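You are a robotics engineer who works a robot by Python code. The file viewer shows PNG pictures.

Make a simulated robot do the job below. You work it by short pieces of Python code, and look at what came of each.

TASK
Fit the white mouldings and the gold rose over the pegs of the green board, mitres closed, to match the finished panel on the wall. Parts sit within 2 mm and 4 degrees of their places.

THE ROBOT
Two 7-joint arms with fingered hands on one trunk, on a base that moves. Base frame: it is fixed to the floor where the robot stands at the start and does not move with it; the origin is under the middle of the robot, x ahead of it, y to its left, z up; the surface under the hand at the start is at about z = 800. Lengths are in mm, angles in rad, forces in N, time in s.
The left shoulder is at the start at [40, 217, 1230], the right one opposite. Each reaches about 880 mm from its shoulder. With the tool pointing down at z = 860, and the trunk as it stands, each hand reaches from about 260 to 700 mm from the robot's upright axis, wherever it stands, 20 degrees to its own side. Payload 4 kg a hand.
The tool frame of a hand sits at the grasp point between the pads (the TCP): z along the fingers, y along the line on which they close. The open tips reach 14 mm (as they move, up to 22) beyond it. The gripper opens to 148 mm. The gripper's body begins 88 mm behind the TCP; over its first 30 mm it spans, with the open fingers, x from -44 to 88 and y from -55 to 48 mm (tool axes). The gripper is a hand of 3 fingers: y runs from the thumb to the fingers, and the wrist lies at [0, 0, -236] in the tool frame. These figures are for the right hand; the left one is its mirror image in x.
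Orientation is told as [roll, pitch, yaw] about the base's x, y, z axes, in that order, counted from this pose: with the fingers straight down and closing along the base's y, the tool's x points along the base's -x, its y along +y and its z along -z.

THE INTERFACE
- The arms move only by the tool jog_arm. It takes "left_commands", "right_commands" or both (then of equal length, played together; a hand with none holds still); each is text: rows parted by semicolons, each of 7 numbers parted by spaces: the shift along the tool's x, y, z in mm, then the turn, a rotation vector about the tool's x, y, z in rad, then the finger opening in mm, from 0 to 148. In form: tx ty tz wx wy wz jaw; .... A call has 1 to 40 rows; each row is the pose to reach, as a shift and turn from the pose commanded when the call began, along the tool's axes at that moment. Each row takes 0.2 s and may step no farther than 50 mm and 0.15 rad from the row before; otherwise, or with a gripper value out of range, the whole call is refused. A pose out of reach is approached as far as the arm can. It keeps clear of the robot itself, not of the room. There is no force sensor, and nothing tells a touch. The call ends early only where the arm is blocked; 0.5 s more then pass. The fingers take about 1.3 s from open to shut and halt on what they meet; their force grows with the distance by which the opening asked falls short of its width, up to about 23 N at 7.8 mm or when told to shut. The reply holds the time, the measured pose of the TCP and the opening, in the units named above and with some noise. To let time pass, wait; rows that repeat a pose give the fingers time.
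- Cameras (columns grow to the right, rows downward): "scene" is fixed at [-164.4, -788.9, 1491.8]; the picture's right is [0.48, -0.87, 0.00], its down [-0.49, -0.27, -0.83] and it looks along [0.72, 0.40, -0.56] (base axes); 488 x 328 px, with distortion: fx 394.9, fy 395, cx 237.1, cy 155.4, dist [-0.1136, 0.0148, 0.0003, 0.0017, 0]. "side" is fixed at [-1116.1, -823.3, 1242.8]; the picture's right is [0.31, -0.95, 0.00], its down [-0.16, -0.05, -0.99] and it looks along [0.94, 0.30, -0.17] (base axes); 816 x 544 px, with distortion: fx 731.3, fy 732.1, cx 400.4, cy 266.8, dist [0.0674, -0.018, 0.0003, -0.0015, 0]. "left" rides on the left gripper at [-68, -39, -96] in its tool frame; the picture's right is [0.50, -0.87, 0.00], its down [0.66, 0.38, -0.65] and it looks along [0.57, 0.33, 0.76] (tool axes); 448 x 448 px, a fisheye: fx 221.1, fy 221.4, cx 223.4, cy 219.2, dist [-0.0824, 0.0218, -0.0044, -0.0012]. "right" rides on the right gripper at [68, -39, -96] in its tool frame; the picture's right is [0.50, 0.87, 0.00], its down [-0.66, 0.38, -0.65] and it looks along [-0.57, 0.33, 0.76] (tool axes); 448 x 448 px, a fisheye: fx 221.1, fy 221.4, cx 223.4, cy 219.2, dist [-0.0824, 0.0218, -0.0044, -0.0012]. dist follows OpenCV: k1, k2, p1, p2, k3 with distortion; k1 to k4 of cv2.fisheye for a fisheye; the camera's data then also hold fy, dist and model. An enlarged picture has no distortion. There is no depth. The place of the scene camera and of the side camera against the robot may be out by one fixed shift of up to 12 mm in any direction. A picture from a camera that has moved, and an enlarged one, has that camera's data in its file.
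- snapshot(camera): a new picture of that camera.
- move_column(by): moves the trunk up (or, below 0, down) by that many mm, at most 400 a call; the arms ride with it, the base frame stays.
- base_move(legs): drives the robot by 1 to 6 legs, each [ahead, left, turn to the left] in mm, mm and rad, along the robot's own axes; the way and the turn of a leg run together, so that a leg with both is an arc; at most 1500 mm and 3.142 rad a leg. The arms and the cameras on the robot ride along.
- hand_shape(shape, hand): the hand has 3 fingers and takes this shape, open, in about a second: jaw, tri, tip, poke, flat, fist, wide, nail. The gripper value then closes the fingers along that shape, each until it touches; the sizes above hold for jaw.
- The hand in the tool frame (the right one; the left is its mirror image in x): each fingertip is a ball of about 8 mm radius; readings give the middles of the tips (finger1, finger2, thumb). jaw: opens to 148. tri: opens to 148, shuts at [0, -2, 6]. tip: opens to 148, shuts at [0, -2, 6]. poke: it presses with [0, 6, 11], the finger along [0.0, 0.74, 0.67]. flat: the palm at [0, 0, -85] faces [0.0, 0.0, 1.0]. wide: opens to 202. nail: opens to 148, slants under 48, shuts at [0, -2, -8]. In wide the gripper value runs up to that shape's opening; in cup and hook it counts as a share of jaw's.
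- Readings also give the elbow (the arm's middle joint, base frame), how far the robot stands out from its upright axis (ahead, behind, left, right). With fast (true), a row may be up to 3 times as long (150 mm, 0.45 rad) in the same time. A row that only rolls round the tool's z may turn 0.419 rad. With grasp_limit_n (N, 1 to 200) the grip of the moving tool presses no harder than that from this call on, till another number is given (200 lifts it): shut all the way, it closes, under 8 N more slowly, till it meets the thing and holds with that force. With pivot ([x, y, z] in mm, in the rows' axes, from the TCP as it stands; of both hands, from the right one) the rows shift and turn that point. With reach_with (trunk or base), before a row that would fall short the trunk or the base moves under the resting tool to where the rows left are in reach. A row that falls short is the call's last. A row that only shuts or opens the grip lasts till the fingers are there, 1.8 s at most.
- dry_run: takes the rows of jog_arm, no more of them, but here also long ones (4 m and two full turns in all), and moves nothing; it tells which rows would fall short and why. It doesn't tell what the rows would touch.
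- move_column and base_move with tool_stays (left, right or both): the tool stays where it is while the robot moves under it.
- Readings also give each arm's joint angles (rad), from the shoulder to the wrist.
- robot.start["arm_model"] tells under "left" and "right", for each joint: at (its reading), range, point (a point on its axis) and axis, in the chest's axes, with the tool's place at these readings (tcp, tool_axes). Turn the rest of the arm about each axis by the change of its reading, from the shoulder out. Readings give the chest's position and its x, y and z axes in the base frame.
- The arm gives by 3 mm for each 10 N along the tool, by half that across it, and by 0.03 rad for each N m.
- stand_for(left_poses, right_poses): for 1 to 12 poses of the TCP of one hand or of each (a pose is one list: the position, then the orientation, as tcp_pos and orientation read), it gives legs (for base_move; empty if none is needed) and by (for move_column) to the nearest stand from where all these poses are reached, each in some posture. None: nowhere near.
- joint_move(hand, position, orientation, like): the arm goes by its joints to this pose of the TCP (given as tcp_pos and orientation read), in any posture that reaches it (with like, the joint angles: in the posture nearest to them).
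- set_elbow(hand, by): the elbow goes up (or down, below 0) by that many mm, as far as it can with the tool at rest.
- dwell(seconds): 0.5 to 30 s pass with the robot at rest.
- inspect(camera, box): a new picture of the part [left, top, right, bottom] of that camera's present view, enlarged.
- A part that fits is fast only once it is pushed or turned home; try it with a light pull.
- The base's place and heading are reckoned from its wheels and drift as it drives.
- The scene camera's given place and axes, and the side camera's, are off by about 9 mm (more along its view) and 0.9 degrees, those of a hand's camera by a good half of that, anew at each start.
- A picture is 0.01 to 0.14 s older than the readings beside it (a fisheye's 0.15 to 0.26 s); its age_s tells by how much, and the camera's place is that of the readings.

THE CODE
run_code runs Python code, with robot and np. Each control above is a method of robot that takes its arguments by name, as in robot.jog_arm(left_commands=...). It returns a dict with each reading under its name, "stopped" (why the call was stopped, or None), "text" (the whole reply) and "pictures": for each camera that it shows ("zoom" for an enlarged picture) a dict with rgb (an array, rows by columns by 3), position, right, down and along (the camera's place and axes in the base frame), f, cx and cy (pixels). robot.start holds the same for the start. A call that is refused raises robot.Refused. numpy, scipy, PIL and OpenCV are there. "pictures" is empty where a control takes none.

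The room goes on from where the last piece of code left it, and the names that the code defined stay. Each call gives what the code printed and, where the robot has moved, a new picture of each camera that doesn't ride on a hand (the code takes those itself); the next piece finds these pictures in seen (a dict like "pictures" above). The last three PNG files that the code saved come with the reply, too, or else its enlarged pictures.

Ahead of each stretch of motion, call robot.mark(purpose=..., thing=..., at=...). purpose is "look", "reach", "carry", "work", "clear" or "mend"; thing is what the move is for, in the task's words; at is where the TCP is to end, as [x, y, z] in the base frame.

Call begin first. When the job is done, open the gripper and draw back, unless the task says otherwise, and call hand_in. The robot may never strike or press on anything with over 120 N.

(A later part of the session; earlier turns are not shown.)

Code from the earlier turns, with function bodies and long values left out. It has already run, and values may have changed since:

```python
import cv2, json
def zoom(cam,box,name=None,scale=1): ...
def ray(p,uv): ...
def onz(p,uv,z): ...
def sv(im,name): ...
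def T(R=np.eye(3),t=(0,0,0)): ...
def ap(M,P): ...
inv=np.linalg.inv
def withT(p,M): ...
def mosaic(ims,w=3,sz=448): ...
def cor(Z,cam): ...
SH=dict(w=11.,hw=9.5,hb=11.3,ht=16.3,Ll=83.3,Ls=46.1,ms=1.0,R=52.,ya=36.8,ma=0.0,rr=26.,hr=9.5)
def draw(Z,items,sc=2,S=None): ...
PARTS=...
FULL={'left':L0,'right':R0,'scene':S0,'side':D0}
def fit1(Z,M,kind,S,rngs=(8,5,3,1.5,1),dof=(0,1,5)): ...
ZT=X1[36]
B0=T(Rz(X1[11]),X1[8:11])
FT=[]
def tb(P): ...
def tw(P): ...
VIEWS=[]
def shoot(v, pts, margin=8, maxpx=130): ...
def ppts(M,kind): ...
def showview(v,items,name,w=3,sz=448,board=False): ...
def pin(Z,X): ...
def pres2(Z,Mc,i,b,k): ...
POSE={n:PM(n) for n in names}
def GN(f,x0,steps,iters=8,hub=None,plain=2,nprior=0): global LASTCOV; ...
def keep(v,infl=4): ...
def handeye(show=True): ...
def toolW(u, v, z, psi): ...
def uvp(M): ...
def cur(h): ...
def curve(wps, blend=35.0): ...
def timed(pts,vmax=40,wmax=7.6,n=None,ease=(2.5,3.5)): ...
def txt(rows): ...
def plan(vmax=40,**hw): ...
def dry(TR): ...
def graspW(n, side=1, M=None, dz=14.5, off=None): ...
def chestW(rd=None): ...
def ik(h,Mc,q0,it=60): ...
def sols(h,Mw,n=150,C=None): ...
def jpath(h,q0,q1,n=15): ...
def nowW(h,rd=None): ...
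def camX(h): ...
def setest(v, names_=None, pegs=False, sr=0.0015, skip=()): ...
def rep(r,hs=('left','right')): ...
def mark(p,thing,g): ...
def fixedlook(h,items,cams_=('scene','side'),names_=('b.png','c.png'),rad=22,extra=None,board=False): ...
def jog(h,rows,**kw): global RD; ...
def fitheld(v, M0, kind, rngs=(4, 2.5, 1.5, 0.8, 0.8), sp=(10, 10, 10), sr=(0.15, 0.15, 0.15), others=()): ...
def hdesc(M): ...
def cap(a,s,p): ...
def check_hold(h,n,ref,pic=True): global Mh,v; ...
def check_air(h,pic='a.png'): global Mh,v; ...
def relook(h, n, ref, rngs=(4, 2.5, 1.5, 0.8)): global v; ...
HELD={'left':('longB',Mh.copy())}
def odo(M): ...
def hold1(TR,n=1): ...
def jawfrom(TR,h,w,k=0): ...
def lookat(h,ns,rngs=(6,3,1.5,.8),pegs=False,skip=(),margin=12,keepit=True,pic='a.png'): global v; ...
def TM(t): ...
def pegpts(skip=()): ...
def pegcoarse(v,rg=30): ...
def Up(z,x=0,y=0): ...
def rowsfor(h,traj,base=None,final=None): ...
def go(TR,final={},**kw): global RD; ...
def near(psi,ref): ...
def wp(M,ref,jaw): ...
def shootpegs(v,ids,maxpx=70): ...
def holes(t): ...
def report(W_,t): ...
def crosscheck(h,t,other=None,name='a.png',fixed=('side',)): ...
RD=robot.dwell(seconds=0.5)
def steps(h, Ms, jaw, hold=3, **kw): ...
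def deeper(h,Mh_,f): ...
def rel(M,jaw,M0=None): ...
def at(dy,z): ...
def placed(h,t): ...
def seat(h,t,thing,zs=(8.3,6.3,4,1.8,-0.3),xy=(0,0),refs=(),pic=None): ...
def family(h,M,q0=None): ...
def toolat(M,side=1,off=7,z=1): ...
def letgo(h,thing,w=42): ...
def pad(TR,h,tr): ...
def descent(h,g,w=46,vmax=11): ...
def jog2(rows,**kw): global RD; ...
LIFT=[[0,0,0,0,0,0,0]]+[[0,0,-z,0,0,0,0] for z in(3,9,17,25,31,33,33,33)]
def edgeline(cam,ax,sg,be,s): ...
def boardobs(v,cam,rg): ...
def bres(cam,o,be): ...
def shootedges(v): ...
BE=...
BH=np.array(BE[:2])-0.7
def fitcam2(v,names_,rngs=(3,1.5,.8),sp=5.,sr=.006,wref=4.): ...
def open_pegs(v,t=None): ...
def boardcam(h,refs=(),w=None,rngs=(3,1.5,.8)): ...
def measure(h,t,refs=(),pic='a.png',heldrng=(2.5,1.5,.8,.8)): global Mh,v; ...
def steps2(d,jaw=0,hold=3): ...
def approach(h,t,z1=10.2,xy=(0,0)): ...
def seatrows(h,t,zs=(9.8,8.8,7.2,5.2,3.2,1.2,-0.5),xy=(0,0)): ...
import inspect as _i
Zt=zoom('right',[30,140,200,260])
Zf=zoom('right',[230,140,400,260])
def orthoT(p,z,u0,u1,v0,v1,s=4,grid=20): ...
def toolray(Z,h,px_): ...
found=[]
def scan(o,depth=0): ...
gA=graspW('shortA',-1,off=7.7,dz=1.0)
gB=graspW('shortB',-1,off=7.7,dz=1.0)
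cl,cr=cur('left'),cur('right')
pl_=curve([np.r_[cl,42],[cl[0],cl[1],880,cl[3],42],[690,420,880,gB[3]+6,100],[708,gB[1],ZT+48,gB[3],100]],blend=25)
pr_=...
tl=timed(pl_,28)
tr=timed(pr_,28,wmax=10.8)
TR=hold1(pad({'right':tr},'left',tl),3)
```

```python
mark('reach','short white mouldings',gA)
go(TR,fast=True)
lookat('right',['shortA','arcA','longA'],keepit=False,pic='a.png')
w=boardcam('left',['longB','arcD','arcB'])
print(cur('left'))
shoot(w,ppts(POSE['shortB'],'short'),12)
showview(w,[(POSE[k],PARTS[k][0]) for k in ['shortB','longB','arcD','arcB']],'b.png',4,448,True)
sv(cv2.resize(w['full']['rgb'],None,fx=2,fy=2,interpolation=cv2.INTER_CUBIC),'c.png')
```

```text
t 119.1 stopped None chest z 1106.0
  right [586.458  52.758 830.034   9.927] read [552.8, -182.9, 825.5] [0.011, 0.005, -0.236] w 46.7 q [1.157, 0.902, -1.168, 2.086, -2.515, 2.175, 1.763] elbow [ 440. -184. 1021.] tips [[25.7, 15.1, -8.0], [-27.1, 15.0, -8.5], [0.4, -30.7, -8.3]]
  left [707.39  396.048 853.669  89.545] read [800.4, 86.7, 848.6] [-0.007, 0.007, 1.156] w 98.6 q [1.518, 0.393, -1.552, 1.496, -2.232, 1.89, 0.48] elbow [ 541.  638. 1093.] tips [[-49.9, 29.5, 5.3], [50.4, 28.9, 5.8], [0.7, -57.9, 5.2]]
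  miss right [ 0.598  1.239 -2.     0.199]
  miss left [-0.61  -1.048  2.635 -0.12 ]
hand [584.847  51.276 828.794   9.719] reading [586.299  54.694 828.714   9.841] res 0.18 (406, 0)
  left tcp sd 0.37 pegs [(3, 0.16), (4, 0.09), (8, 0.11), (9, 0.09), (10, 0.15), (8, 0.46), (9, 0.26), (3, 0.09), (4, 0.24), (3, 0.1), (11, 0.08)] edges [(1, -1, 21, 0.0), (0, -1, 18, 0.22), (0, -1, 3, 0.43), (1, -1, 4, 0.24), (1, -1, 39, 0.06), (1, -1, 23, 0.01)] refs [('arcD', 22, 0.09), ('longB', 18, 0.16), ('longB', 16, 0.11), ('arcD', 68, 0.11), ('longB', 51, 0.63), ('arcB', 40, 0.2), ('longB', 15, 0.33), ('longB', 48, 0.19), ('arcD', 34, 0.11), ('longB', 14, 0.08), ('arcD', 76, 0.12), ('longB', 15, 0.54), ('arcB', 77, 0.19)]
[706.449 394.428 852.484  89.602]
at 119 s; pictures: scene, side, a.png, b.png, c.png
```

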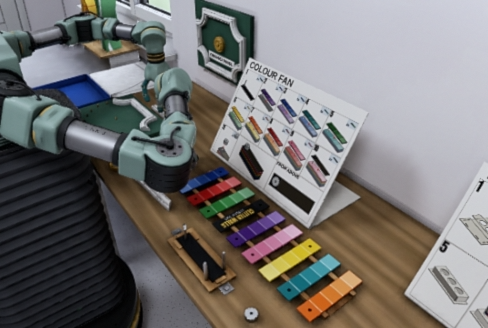

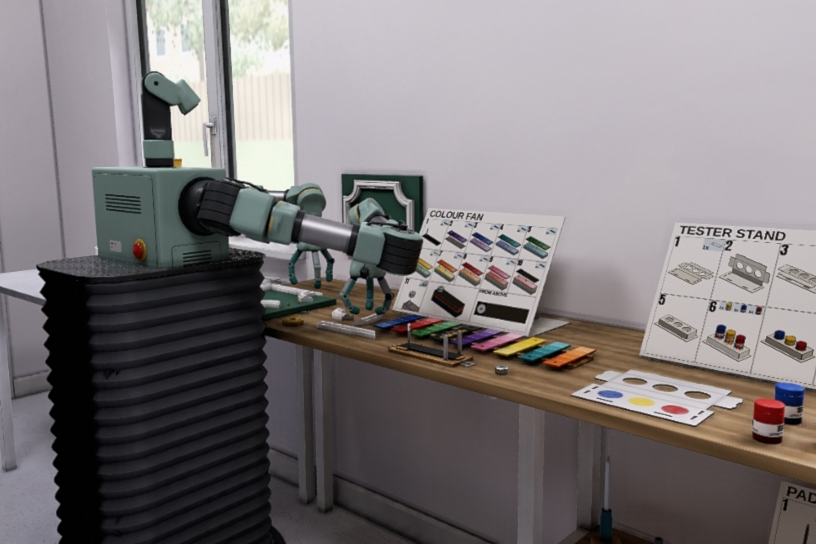

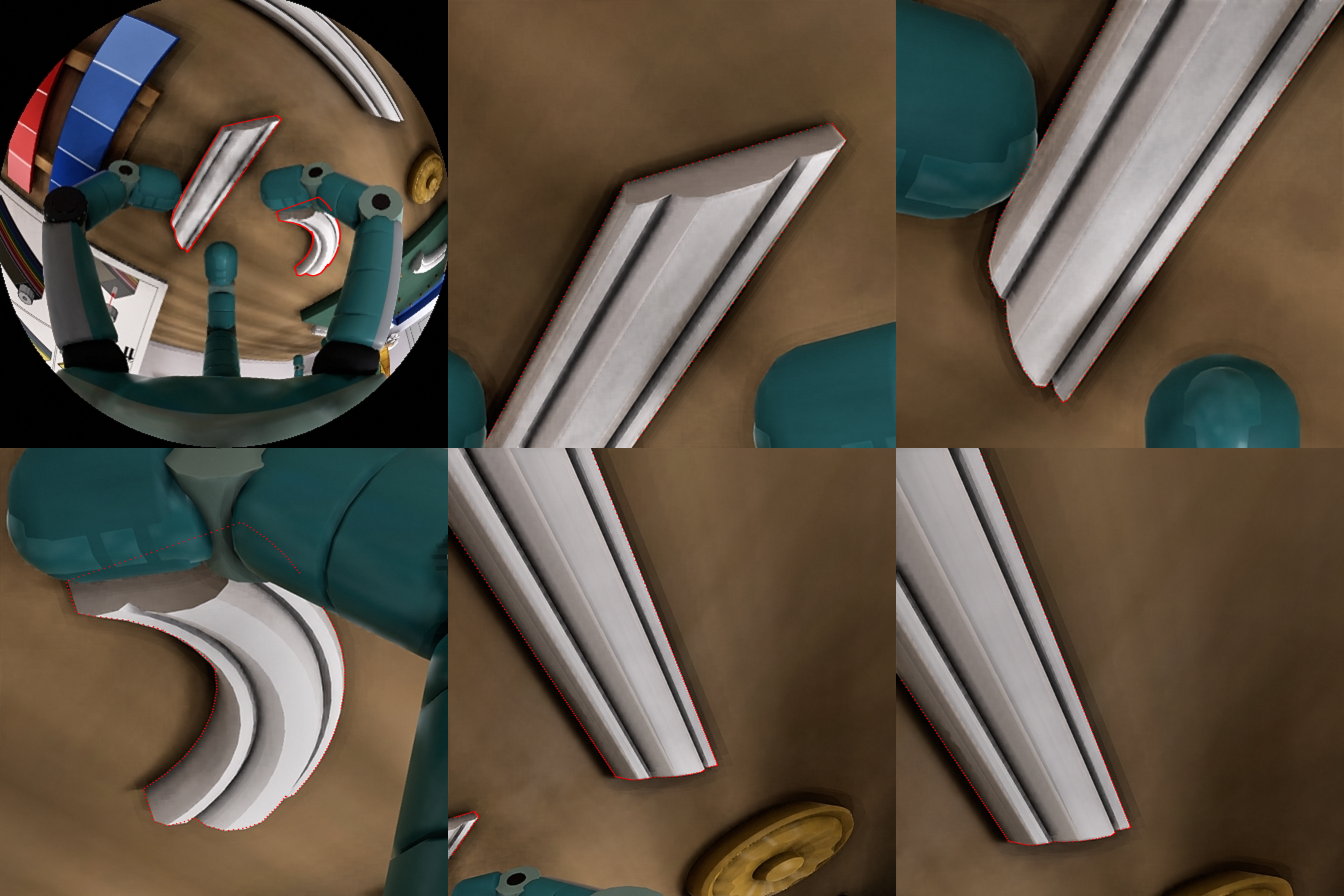

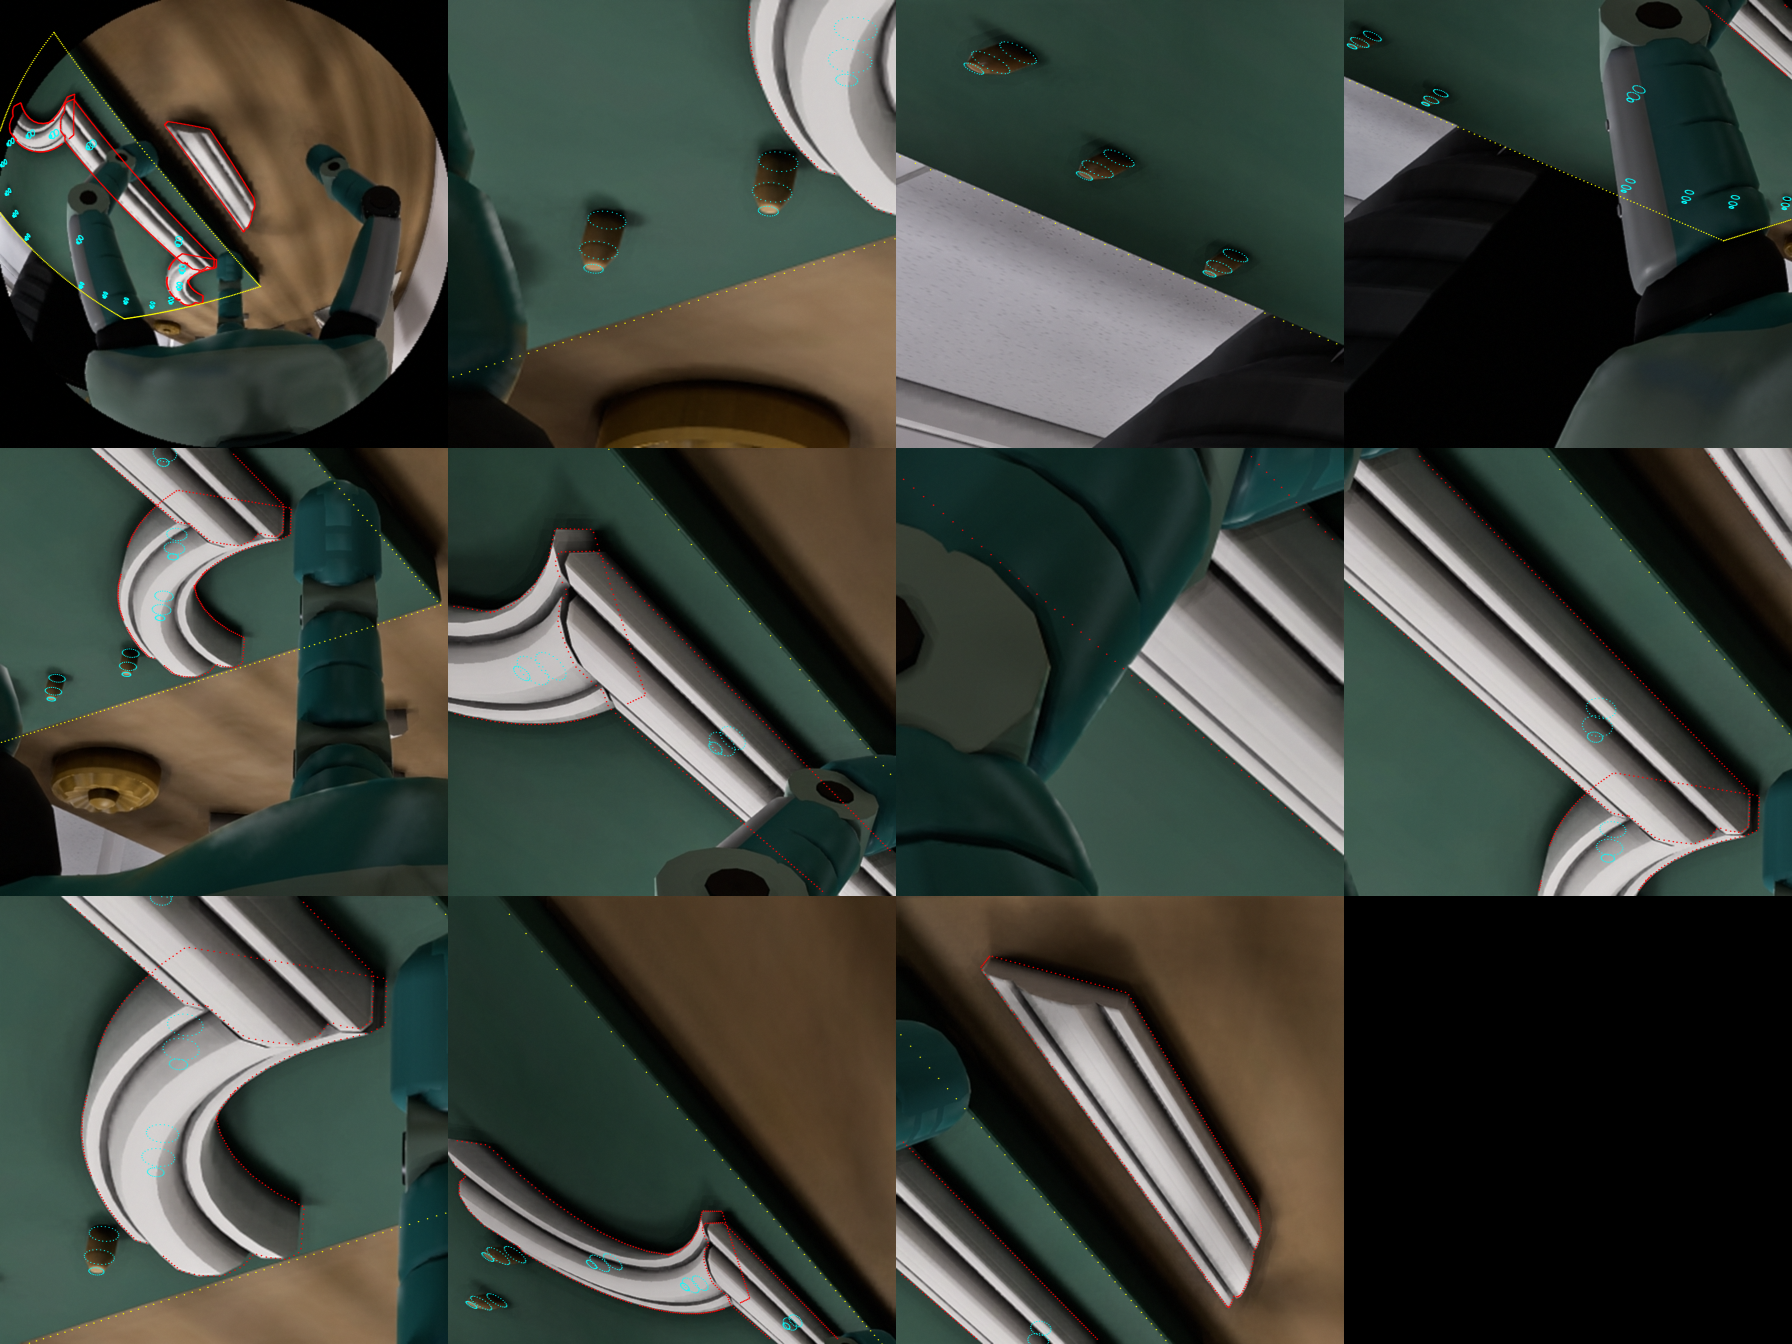

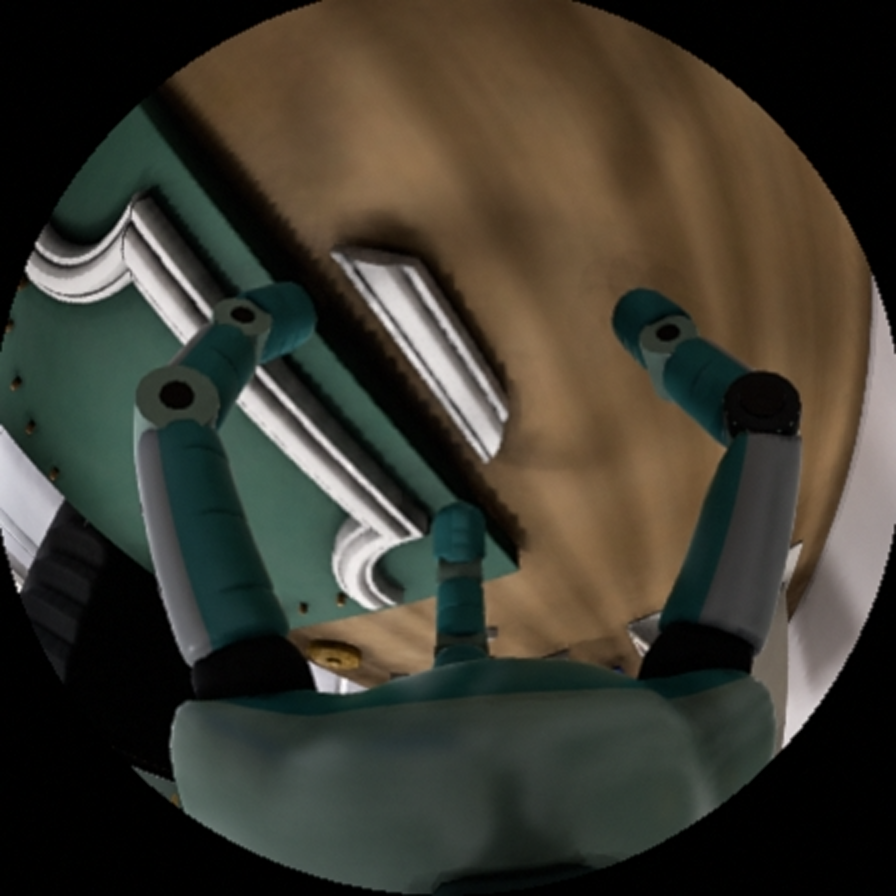

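```python
Zf=zoom('left',[60,120,180,240]); Zt=zoom('left',[290,120,410,240])
sv(mosaic([Zf['rgb'],Zt['rgb']],2,896),'a.png')
for nm,pxs,nrm in(('thumb',[(762,405),(668,332)],np.array([-1.,0,0])),('finger',[(177,396),(243,315)],np.array([-.5,-.866,0]))):
    for q in pxs:
        o,d=toolray(w['full'],'left',np.array(q)/2-.25)
        for hw_ in(9,10,11):
            t=(hw_-o@nrm)/(d@nrm); Pq=o+t*d-hw_*nrm; print(nm,hw_,Pq.round(1),'radius',np.hypot(*Pq[:2]).round(1))
old=POSE['shortB'].copy(); Zs=w['Z'][-1]; M_,ed=fit1(withT(Zs,w['cam']),old,'short',SH,rngs=(2,1.5,1)); print(uvp(old),uvp(M_))
print(tb(ap(B0,np.array([[BH[0],-80,0],[BH[0],30,0]]))),BE)
sdp=cor(FULL['side'],'side'); tips=ap(nowW('left'),RD['left_fingertips'])
fixedlook('left',[(POSE['shortB'],'short')],rad=40)
```

```text
thumb 9 [ -0.  -68.2 -48.7] radius 68.2
thumb 10 [  0.  -67.6 -49.5] radius 67.6
thumb 11 [  0.  -67.1 -50.4] radius 67.1
thumb 9 [  0.  -61.1 -14.1] radius 61.1
thumb 10 [  0.  -60.7 -15.5] radius 60.7
thumb 11 [  0.  -60.3 -17. ] radius 60.3
finger 9 [-59.5  34.4 -46.5] radius 68.7
finger 10 [-59.1  34.1 -47.5] radius 68.3
finger 11 [-58.8  33.9 -48.4] radius 67.9
finger 9 [-59.4  34.3 -12.5] radius 68.6
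finger 10 [-59.1  34.1 -14.1] radius 68.2
finger 11 [-58.7  33.9 -15.6] radius 67.8
[699.211 397.051 803.033  -0.334] [699.091 396.686 803.033  -0.361]
[[668.744 344.168 821.476]
 [668.744 454.168 821.476]] [np.float64(128.1191567190365), np.float64(165.23394231560945), np.float64(2.4381790148980507)]
at 119 s; pictures: a.png, b.png, c.png
```

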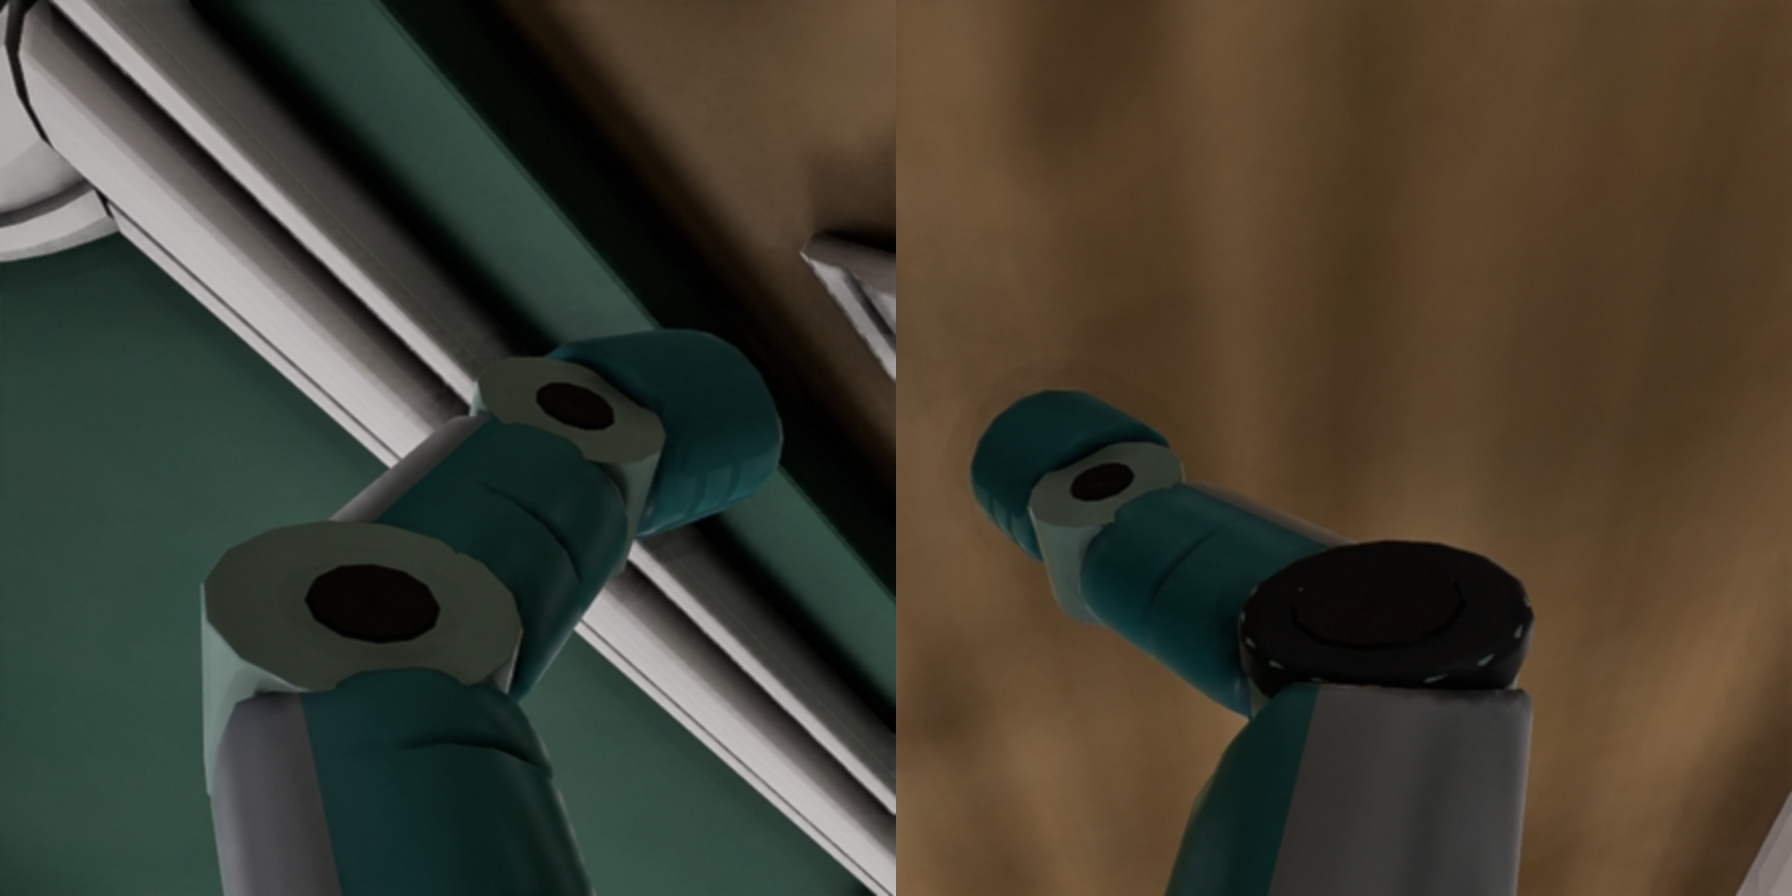

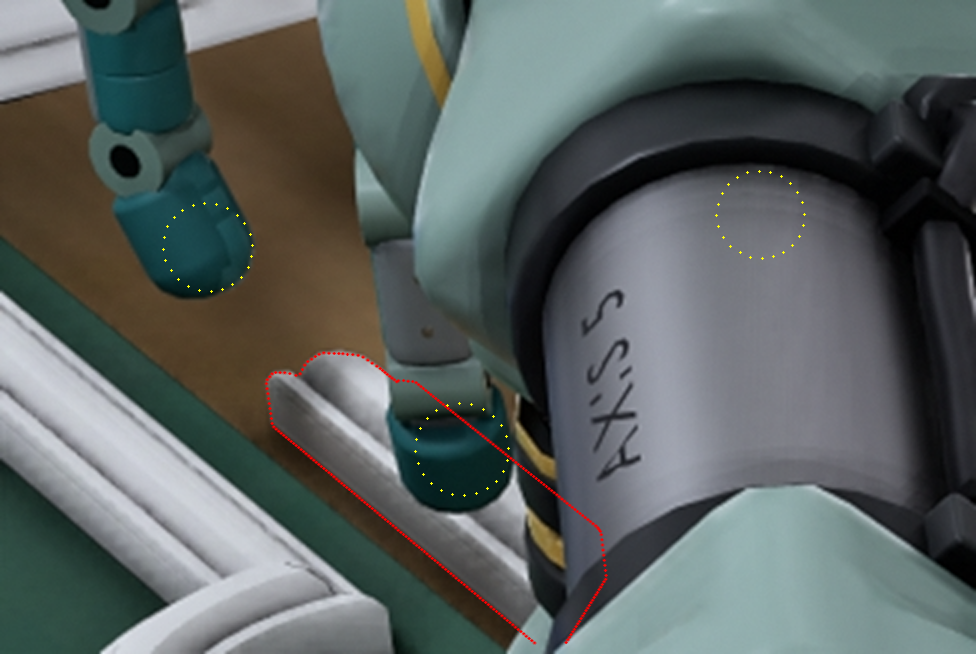

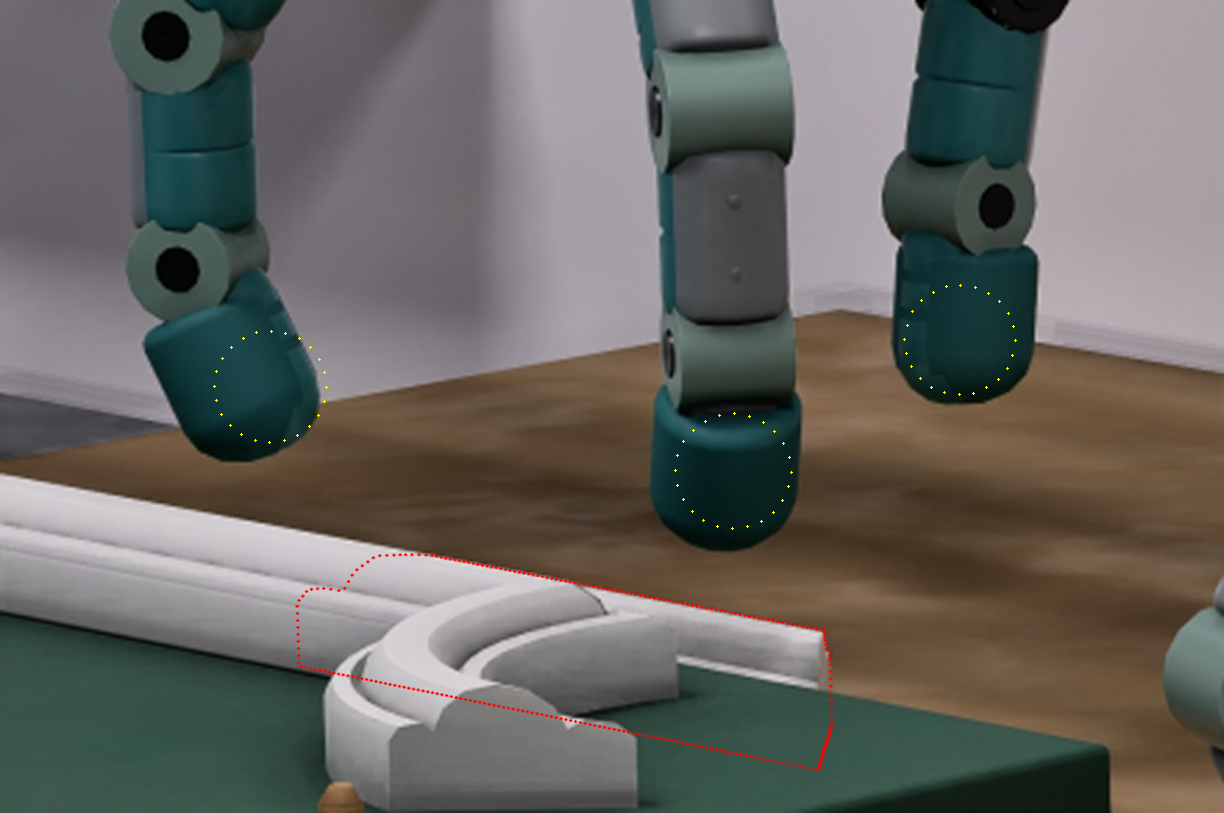

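```python
POSE['shortB']=M_
cl=cur('left'); vB=396.7; ps=89.7
s1=timed(curve([np.r_[cl,100],[710.4,vB,838,ps,100],[710.6,vB,827.3,ps,100]],blend=6),9,ease=(1.5,2.5))
s2=timed(curve([[710.6,vB,827.3,ps,100],[737,vB,827.0,ps,100]]),8,ease=(2,2))
s3=np.array([[734,vB,828,ps,100],[728,vB,829.5,ps,84],[722,vB,830,ps,62],[718,vB,829,ps,46],[717,vB,828,ps,46]])
tl=np.vstack([s1,s2,s3]); gA=graspW('shortA',-1,off=7.7,dz=1.0); gA[3]=near(gA[3],10)
tr=timed(curve([np.r_[cur('right'),46],[gA[0],gA[1],gA[2]+16,gA[3],46],[*gA,46]],blend=6),8)
TR=hold1(pad({'left':tl},'right',tr),3); print(np.round(TR['left'],1)); print(np.round(tr,1))
mark('reach','short white mouldings',[717,vB,828])
go(TR)
lookat('right',['shortA','arcA','longA'],keepit=False,pic='a.png')
w=boardcam('left',['longB','arcD','arcB']); print(cur('left'))
Pg=T(t=tw([25,0,0])-tw([0,0,0]))@POSE['shortB']
zs=shoot(w,ppts(Pg,'short'),20,200)
sv(mosaic([draw(withT(Z,w['cam']),[(Pg,'short')],2) for Z in [w['full']]+zs],2,672),'b.png')
```

```text
[[707.2 394.9 849.7  89.6 100. ]
 [709.2 396.  842.2  89.7 100. ]
 [710.4 396.7 834.2  89.7 100. ]
 [710.6 396.7 829.   89.7 100. ]
 [710.6 396.7 827.3  89.7 100. ]
 [712.2 396.7 827.3  89.7 100. ]
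 [717.2 396.7 827.2  89.7 100. ]
 [723.8 396.7 827.2  89.7 100. ]
 [730.4 396.7 827.1  89.7 100. ]
 [735.4 396.7 827.   89.7 100. ]
 [737.  396.7 827.   89.7 100. ]
 [734.  396.7 828.   89.7 100. ]
 [728.  396.7 829.5  89.7  84. ]
 [722.  396.7 830.   89.7  62. ]
 [718.  396.7 829.   89.7  46. ]
 [717.  396.7 828.   89.7  46. ]
 [717.  396.7 828.   89.7  46. ]
 [717.  396.7 828.   89.7  46. ]
 [717.  396.7 828.   89.7  46. ]]
[[585.   51.3 827.6   9.7  46. ]
 [585.4  51.4 823.9   9.7  46. ]
 [585.8  51.5 818.    9.7  46. ]
 [585.9  51.5 812.    9.7  46. ]
 [585.9  51.5 807.6   9.7  46. ]
 [585.9  51.5 804.9   9.7  46. ]
 [585.9  51.5 804.    9.7  46. ]]
t 123.4 stopped None chest z 1106.0
  left [714.211 396.377 827.777  89.716] read [808.3, 85.3, 823.9] [0.0, -0.002, 1.158] w 46.6 q [1.484, 0.374, -1.573, 1.428, -2.234, 1.848, 0.456] elbow [ 548.  627. 1076.] tips [[-25.9, 15.0, -8.8], [25.7, 15.1, -8.5], [0.3, -31.3, -7.6]]
  right [585.618  50.649 804.594   9.432] read [553.2, -183.8, 801.3] [0.0, 0.0, -0.241] w 46.7 q [1.108, 0.894, -1.183, 2.073, -2.555, 2.131, 1.784] elbow [ 434. -176. 1009.] tips [[25.7, 15.1, -8.0], [-27.1, 15.0, -8.5], [0.4, -30.7, -8.3]]
  miss left [-2.789 -0.323 -0.223  0.016]
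  miss right [-0.242 -0.87   0.561 -0.296]
hand [585.386  52.472 804.955   9.435] reading [587.023  54.026 804.514   9.554] res 0.14 (231, 0)
  left tcp sd 0.38 pegs [(7, 0.02), (8, 0.06), (9, 0.09), (16, 0.3)] edges [(1, -1, 13, 0.13), (1, -1, 10, 0.05), (1, -1, 21, 0.04)] refs [('arcD', 47, 0.06), ('longB', 6, 0.18), ('arcD', 8, 0.08), ('longB', 40, 0.68), ('arcB', 49, 0.18), ('longB', 5, 0.27), ('longB', 31, 0.12), ('arcD', 40, 0.06), ('longB', 21, 0.09), ('arcD', 70, 0.07), ('longB', 9, 0.49), ('arcB', 61, 0.13)]
[716.179 397.528 827.537  89.607]
at 123 s; pictures: scene, side, a.png, b.png
```

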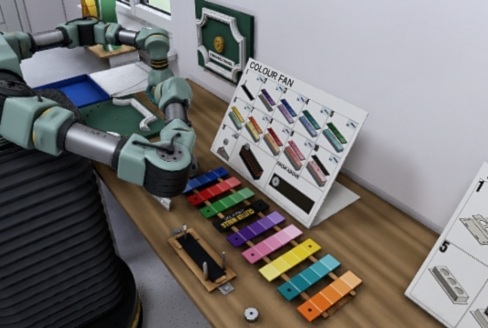

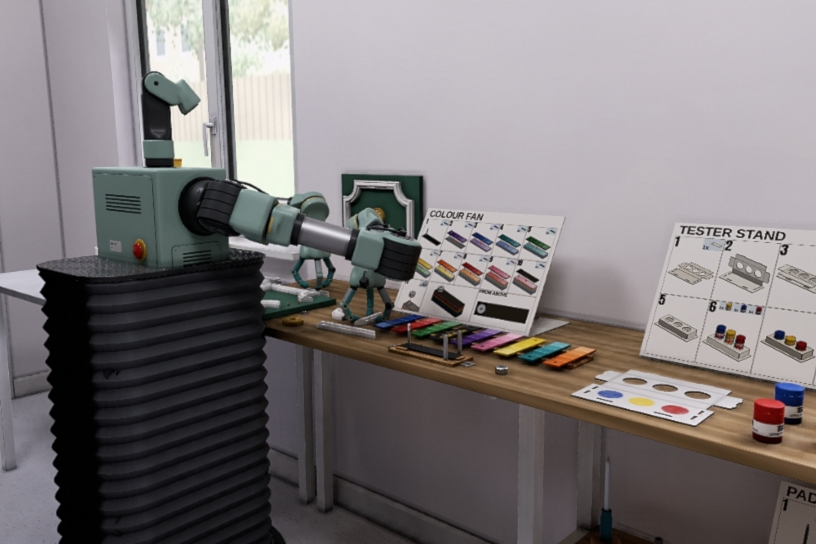

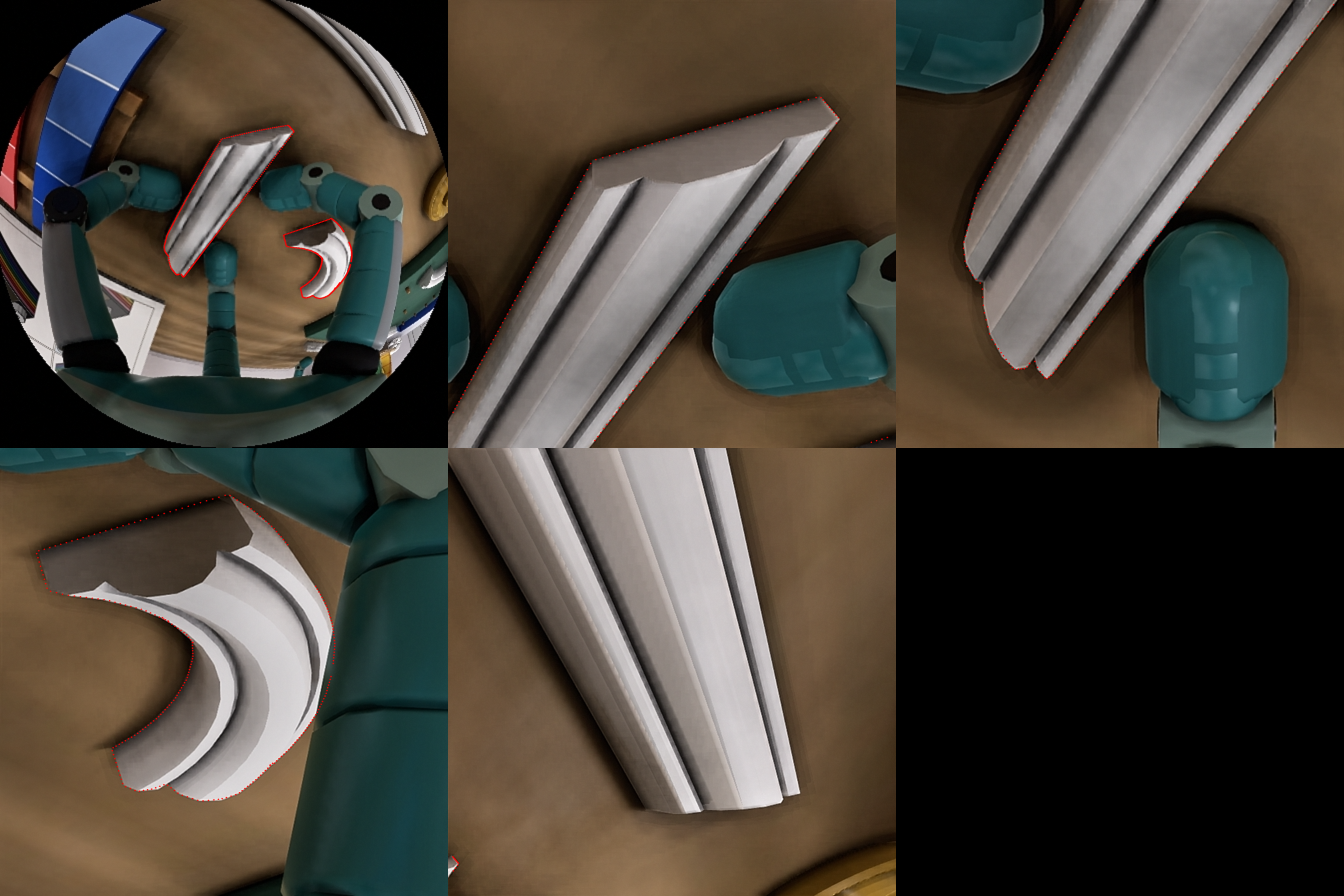

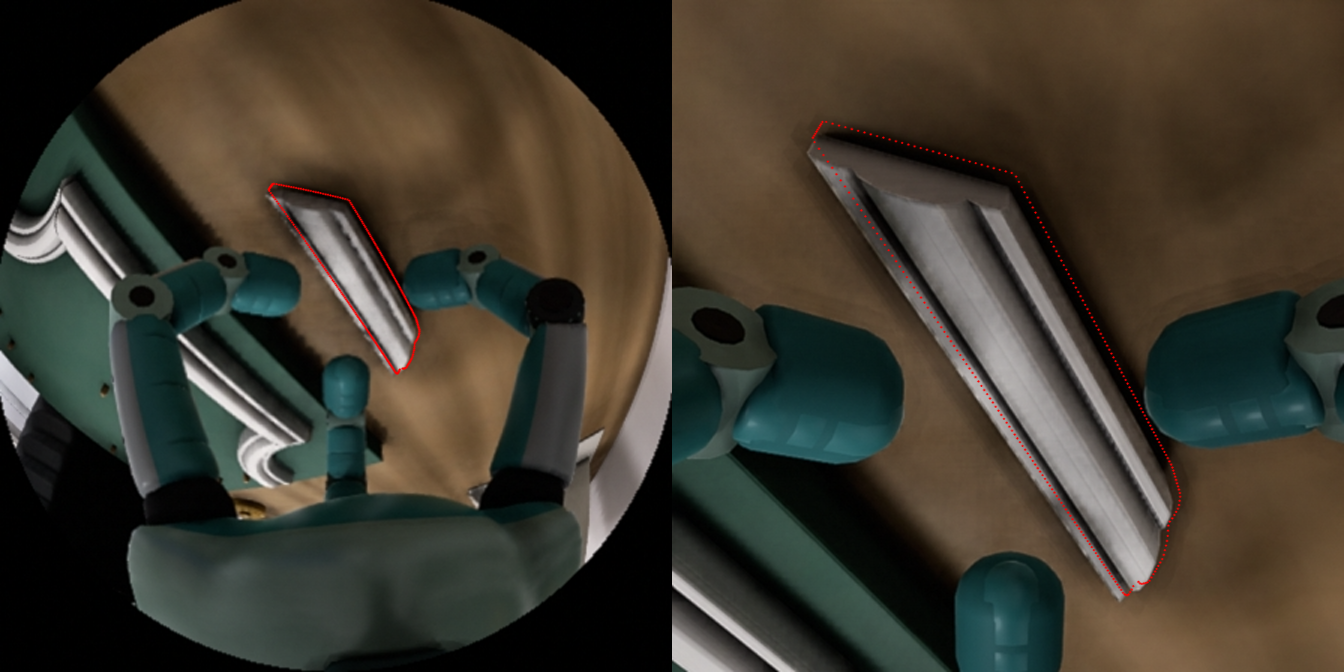

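```python
M_,ed=fit1(withT(zs[0],w['cam']),Pg,'short',SH,rngs=(5,3,2,1.5,1)); print(uvp(M_)); POSE['shortB']=M_
gB=graspW('shortB',-1,off=7.7,dz=0.9); gB[3]=near(gB[3],90); print(gB,'hub clearance',gB[0]-38-669.4)
sv(draw(withT(zs[0],w['cam']),[(M_,'short')],2),'c.png')
```

```text
[721.957 395.29  803.033  -0.457]
[714.257 395.352 803.933  89.543] hub clearance 6.857157777591283
at 123 s; pictures: c.png
```

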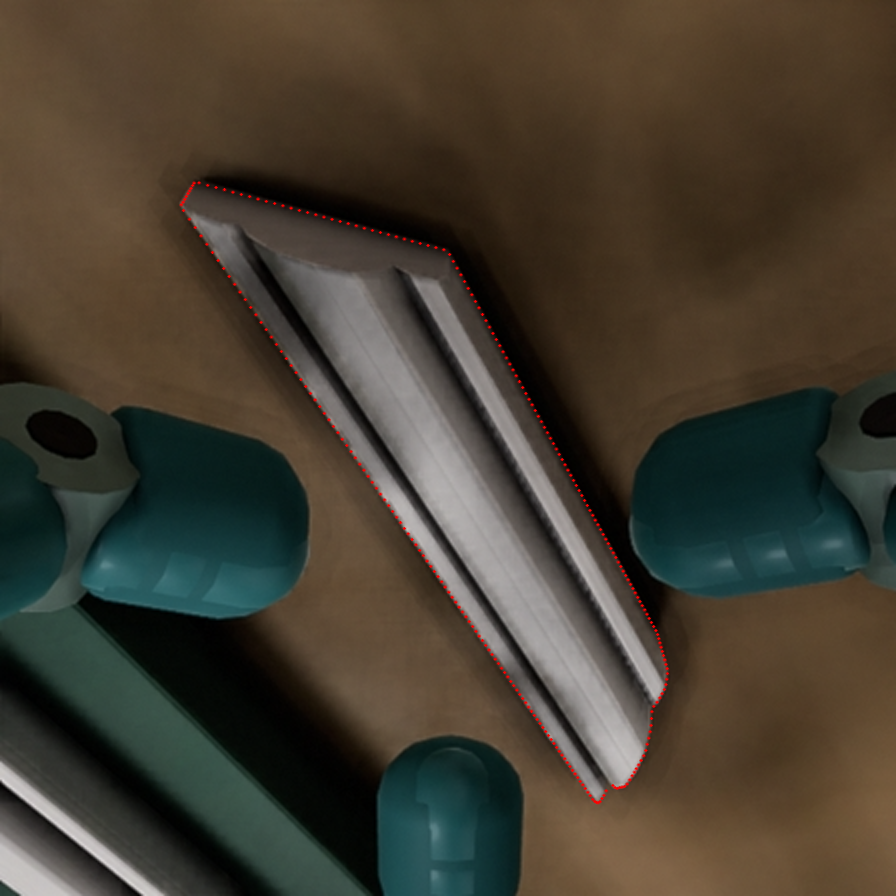

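```python
tl=timed(curve([np.r_[cur('left'),46],[gB[0],gB[1],gB[2]+17,gB[3],46],[*gB,46]],blend=6),8)
cr=cur('right'); tr=np.array([np.r_[cr+(gA-[0,0,.2,0]-cr)*f_,46] for f_ in(.5,1)])
mark('reach','short white mouldings',gB)
go(hold1(pad({'left':tl},'right',tr),3))
lookat('right',['shortA','arcA'],keepit=False,pic=None)
w=boardcam('left',['longB','arcD','arcB']); print(cur('left'))
lookat('left',['shortB'],keepit=False,pic='a.png')
for h,n in(('left','shortB'),('right','shortA')): print(h,hdesc(inv(nowW(h))@POSE[n]))
```

```text
t 125.5 stopped None chest z 1106.0
  left [716.015 396.767 803.636  89.665] read [807.9, 84.6, 800.0] [-0.004, 0.001, 1.159] w 47.2 q [1.44, 0.374, -1.574, 1.426, -2.255, 1.806, 0.476] elbow [ 546.  628. 1061.] tips [[-25.9, 15.0, -8.8], [26.5, 15.0, -7.8], [0.3, -31.3, -7.6]]
  right [586.597  52.445 804.159   9.435] read [554.3, -184.3, 800.5] [0.0, 0.0, -0.241] w 46.7 q [1.107, 0.894, -1.185, 2.068, -2.555, 2.128, 1.78] elbow [ 433. -179. 1009.] tips [[25.7, 15.1, -8.0], [-27.1, 15.0, -8.5], [0.4, -30.7, -8.3]]
  miss left [ 1.758  1.416 -0.298  0.122]
  miss right [ 0.737  0.926  0.326 -0.294]
hand [586.192  51.859 803.978   9.437] reading [588.231  54.004 803.714   9.554] res 0.12 (223, 0)
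  left tcp sd 0.79 pegs [(16, 0.2)] edges [(1, -1, 7, -0.02), (1, -1, 10, 0.15), (1, -1, 14, 0.15)] refs [('arcD', 36, 0.04), ('longB', 43, 0.46), ('arcB', 25, 0.17), ('longB', 8, 0.39), ('longB', 22, 0.07), ('arcD', 59, 0.08), ('longB', 22, 0.04), ('arcD', 60, 0.07), ('longB', 20, 0.41), ('arcB', 28, 0.12)]
[714.273 396.435 804.023  89.74 ]
hand [714.549 396.44  804.26   89.699] reading [714.407 401.422 803.214  89.768] res 0.13 (121, 0)
left [ 1.11  -7.414  1.23  -0.032 -0.022 89.844]
right [ 0.347 -7.978  0.965  0.197 -0.153 90.291]
at 126 s; pictures: scene, side, a.png
```

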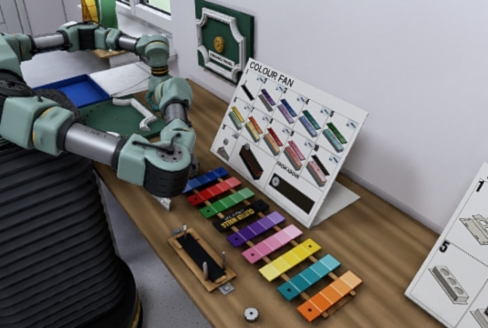

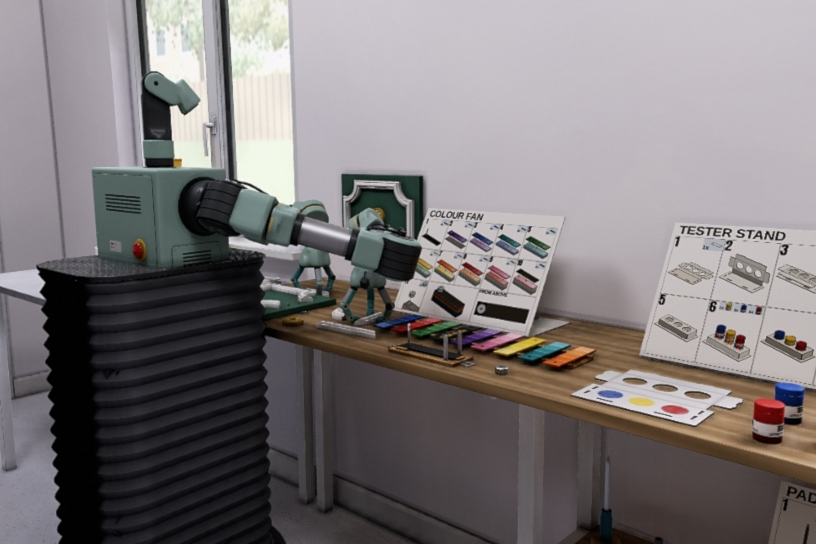

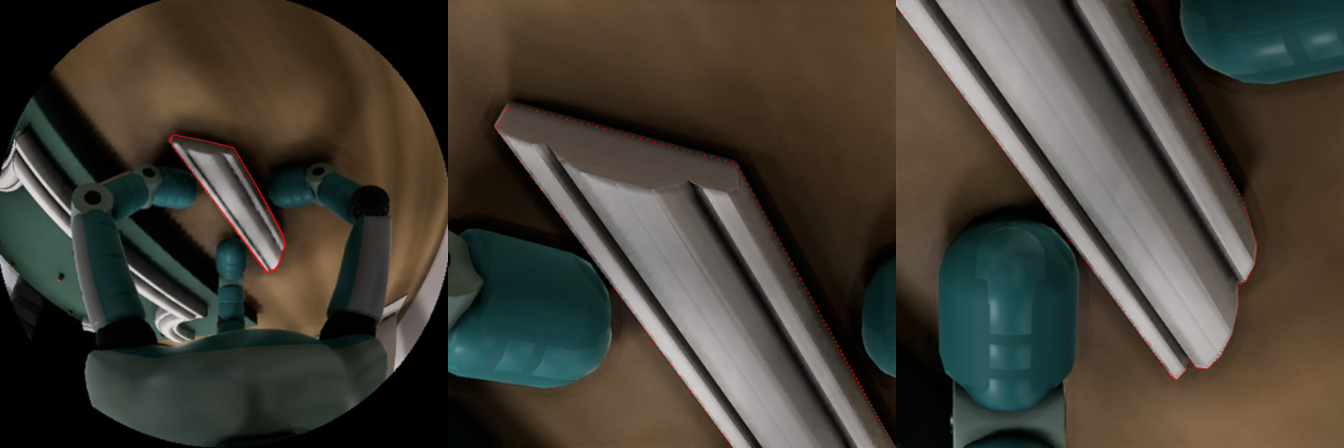

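```python
for h,n in(('left','shortB'),('right','shortA')): HELD[h]=(n,inv(nowW(h))@POSE[n])
mark('carry','short white mouldings',cur('left')+[0,0,33,0])
jog2({'left':LIFT,'right':LIFT},grasp_limit_n=5)
check_air('left','a.png'); check_air('right','b.png')
```

```text
t 128.2 stopped None chest z 1106.0
  left [713.851 396.293 836.463  89.585] read [807.1, 84.8, 832.2] [-0.003, 0.002, 1.157] w 26.0 q [1.499, 0.38, -1.571, 1.447, -2.225, 1.854, 0.464] elbow [ 545.  630. 1089.] tips [[-15.4, 10.6, -8.5], [15.5, 9.9, -9.4], [0.0, -24.4, -8.2]]
  right [585.392  51.967 837.675  10.067] read [553.7, -184.0, 834.2] [-0.001, 0.002, -0.23] w 25.7 q [1.187, 0.899, -1.178, 2.086, -2.515, 2.196, 1.754] elbow [ 440. -178. 1027.] tips [[15.5, 10.2, -8.8], [-14.3, 10.2, -7.9], [0.5, -24.1, -7.9]]
in hand [ 0.62  -7.467  0.163  1.678 -0.543 90.47 ] was [ 1.11  -7.414  1.23  -0.032 -0.022 89.844] 0.24 124
in hand [ 0.421 -8.62   0.922 -0.961  0.33  89.657] was [ 0.347 -7.978  0.965  0.197 -0.153 90.291] 0.21 139
at 128 s; pictures: scene, side, a.png, b.png
```

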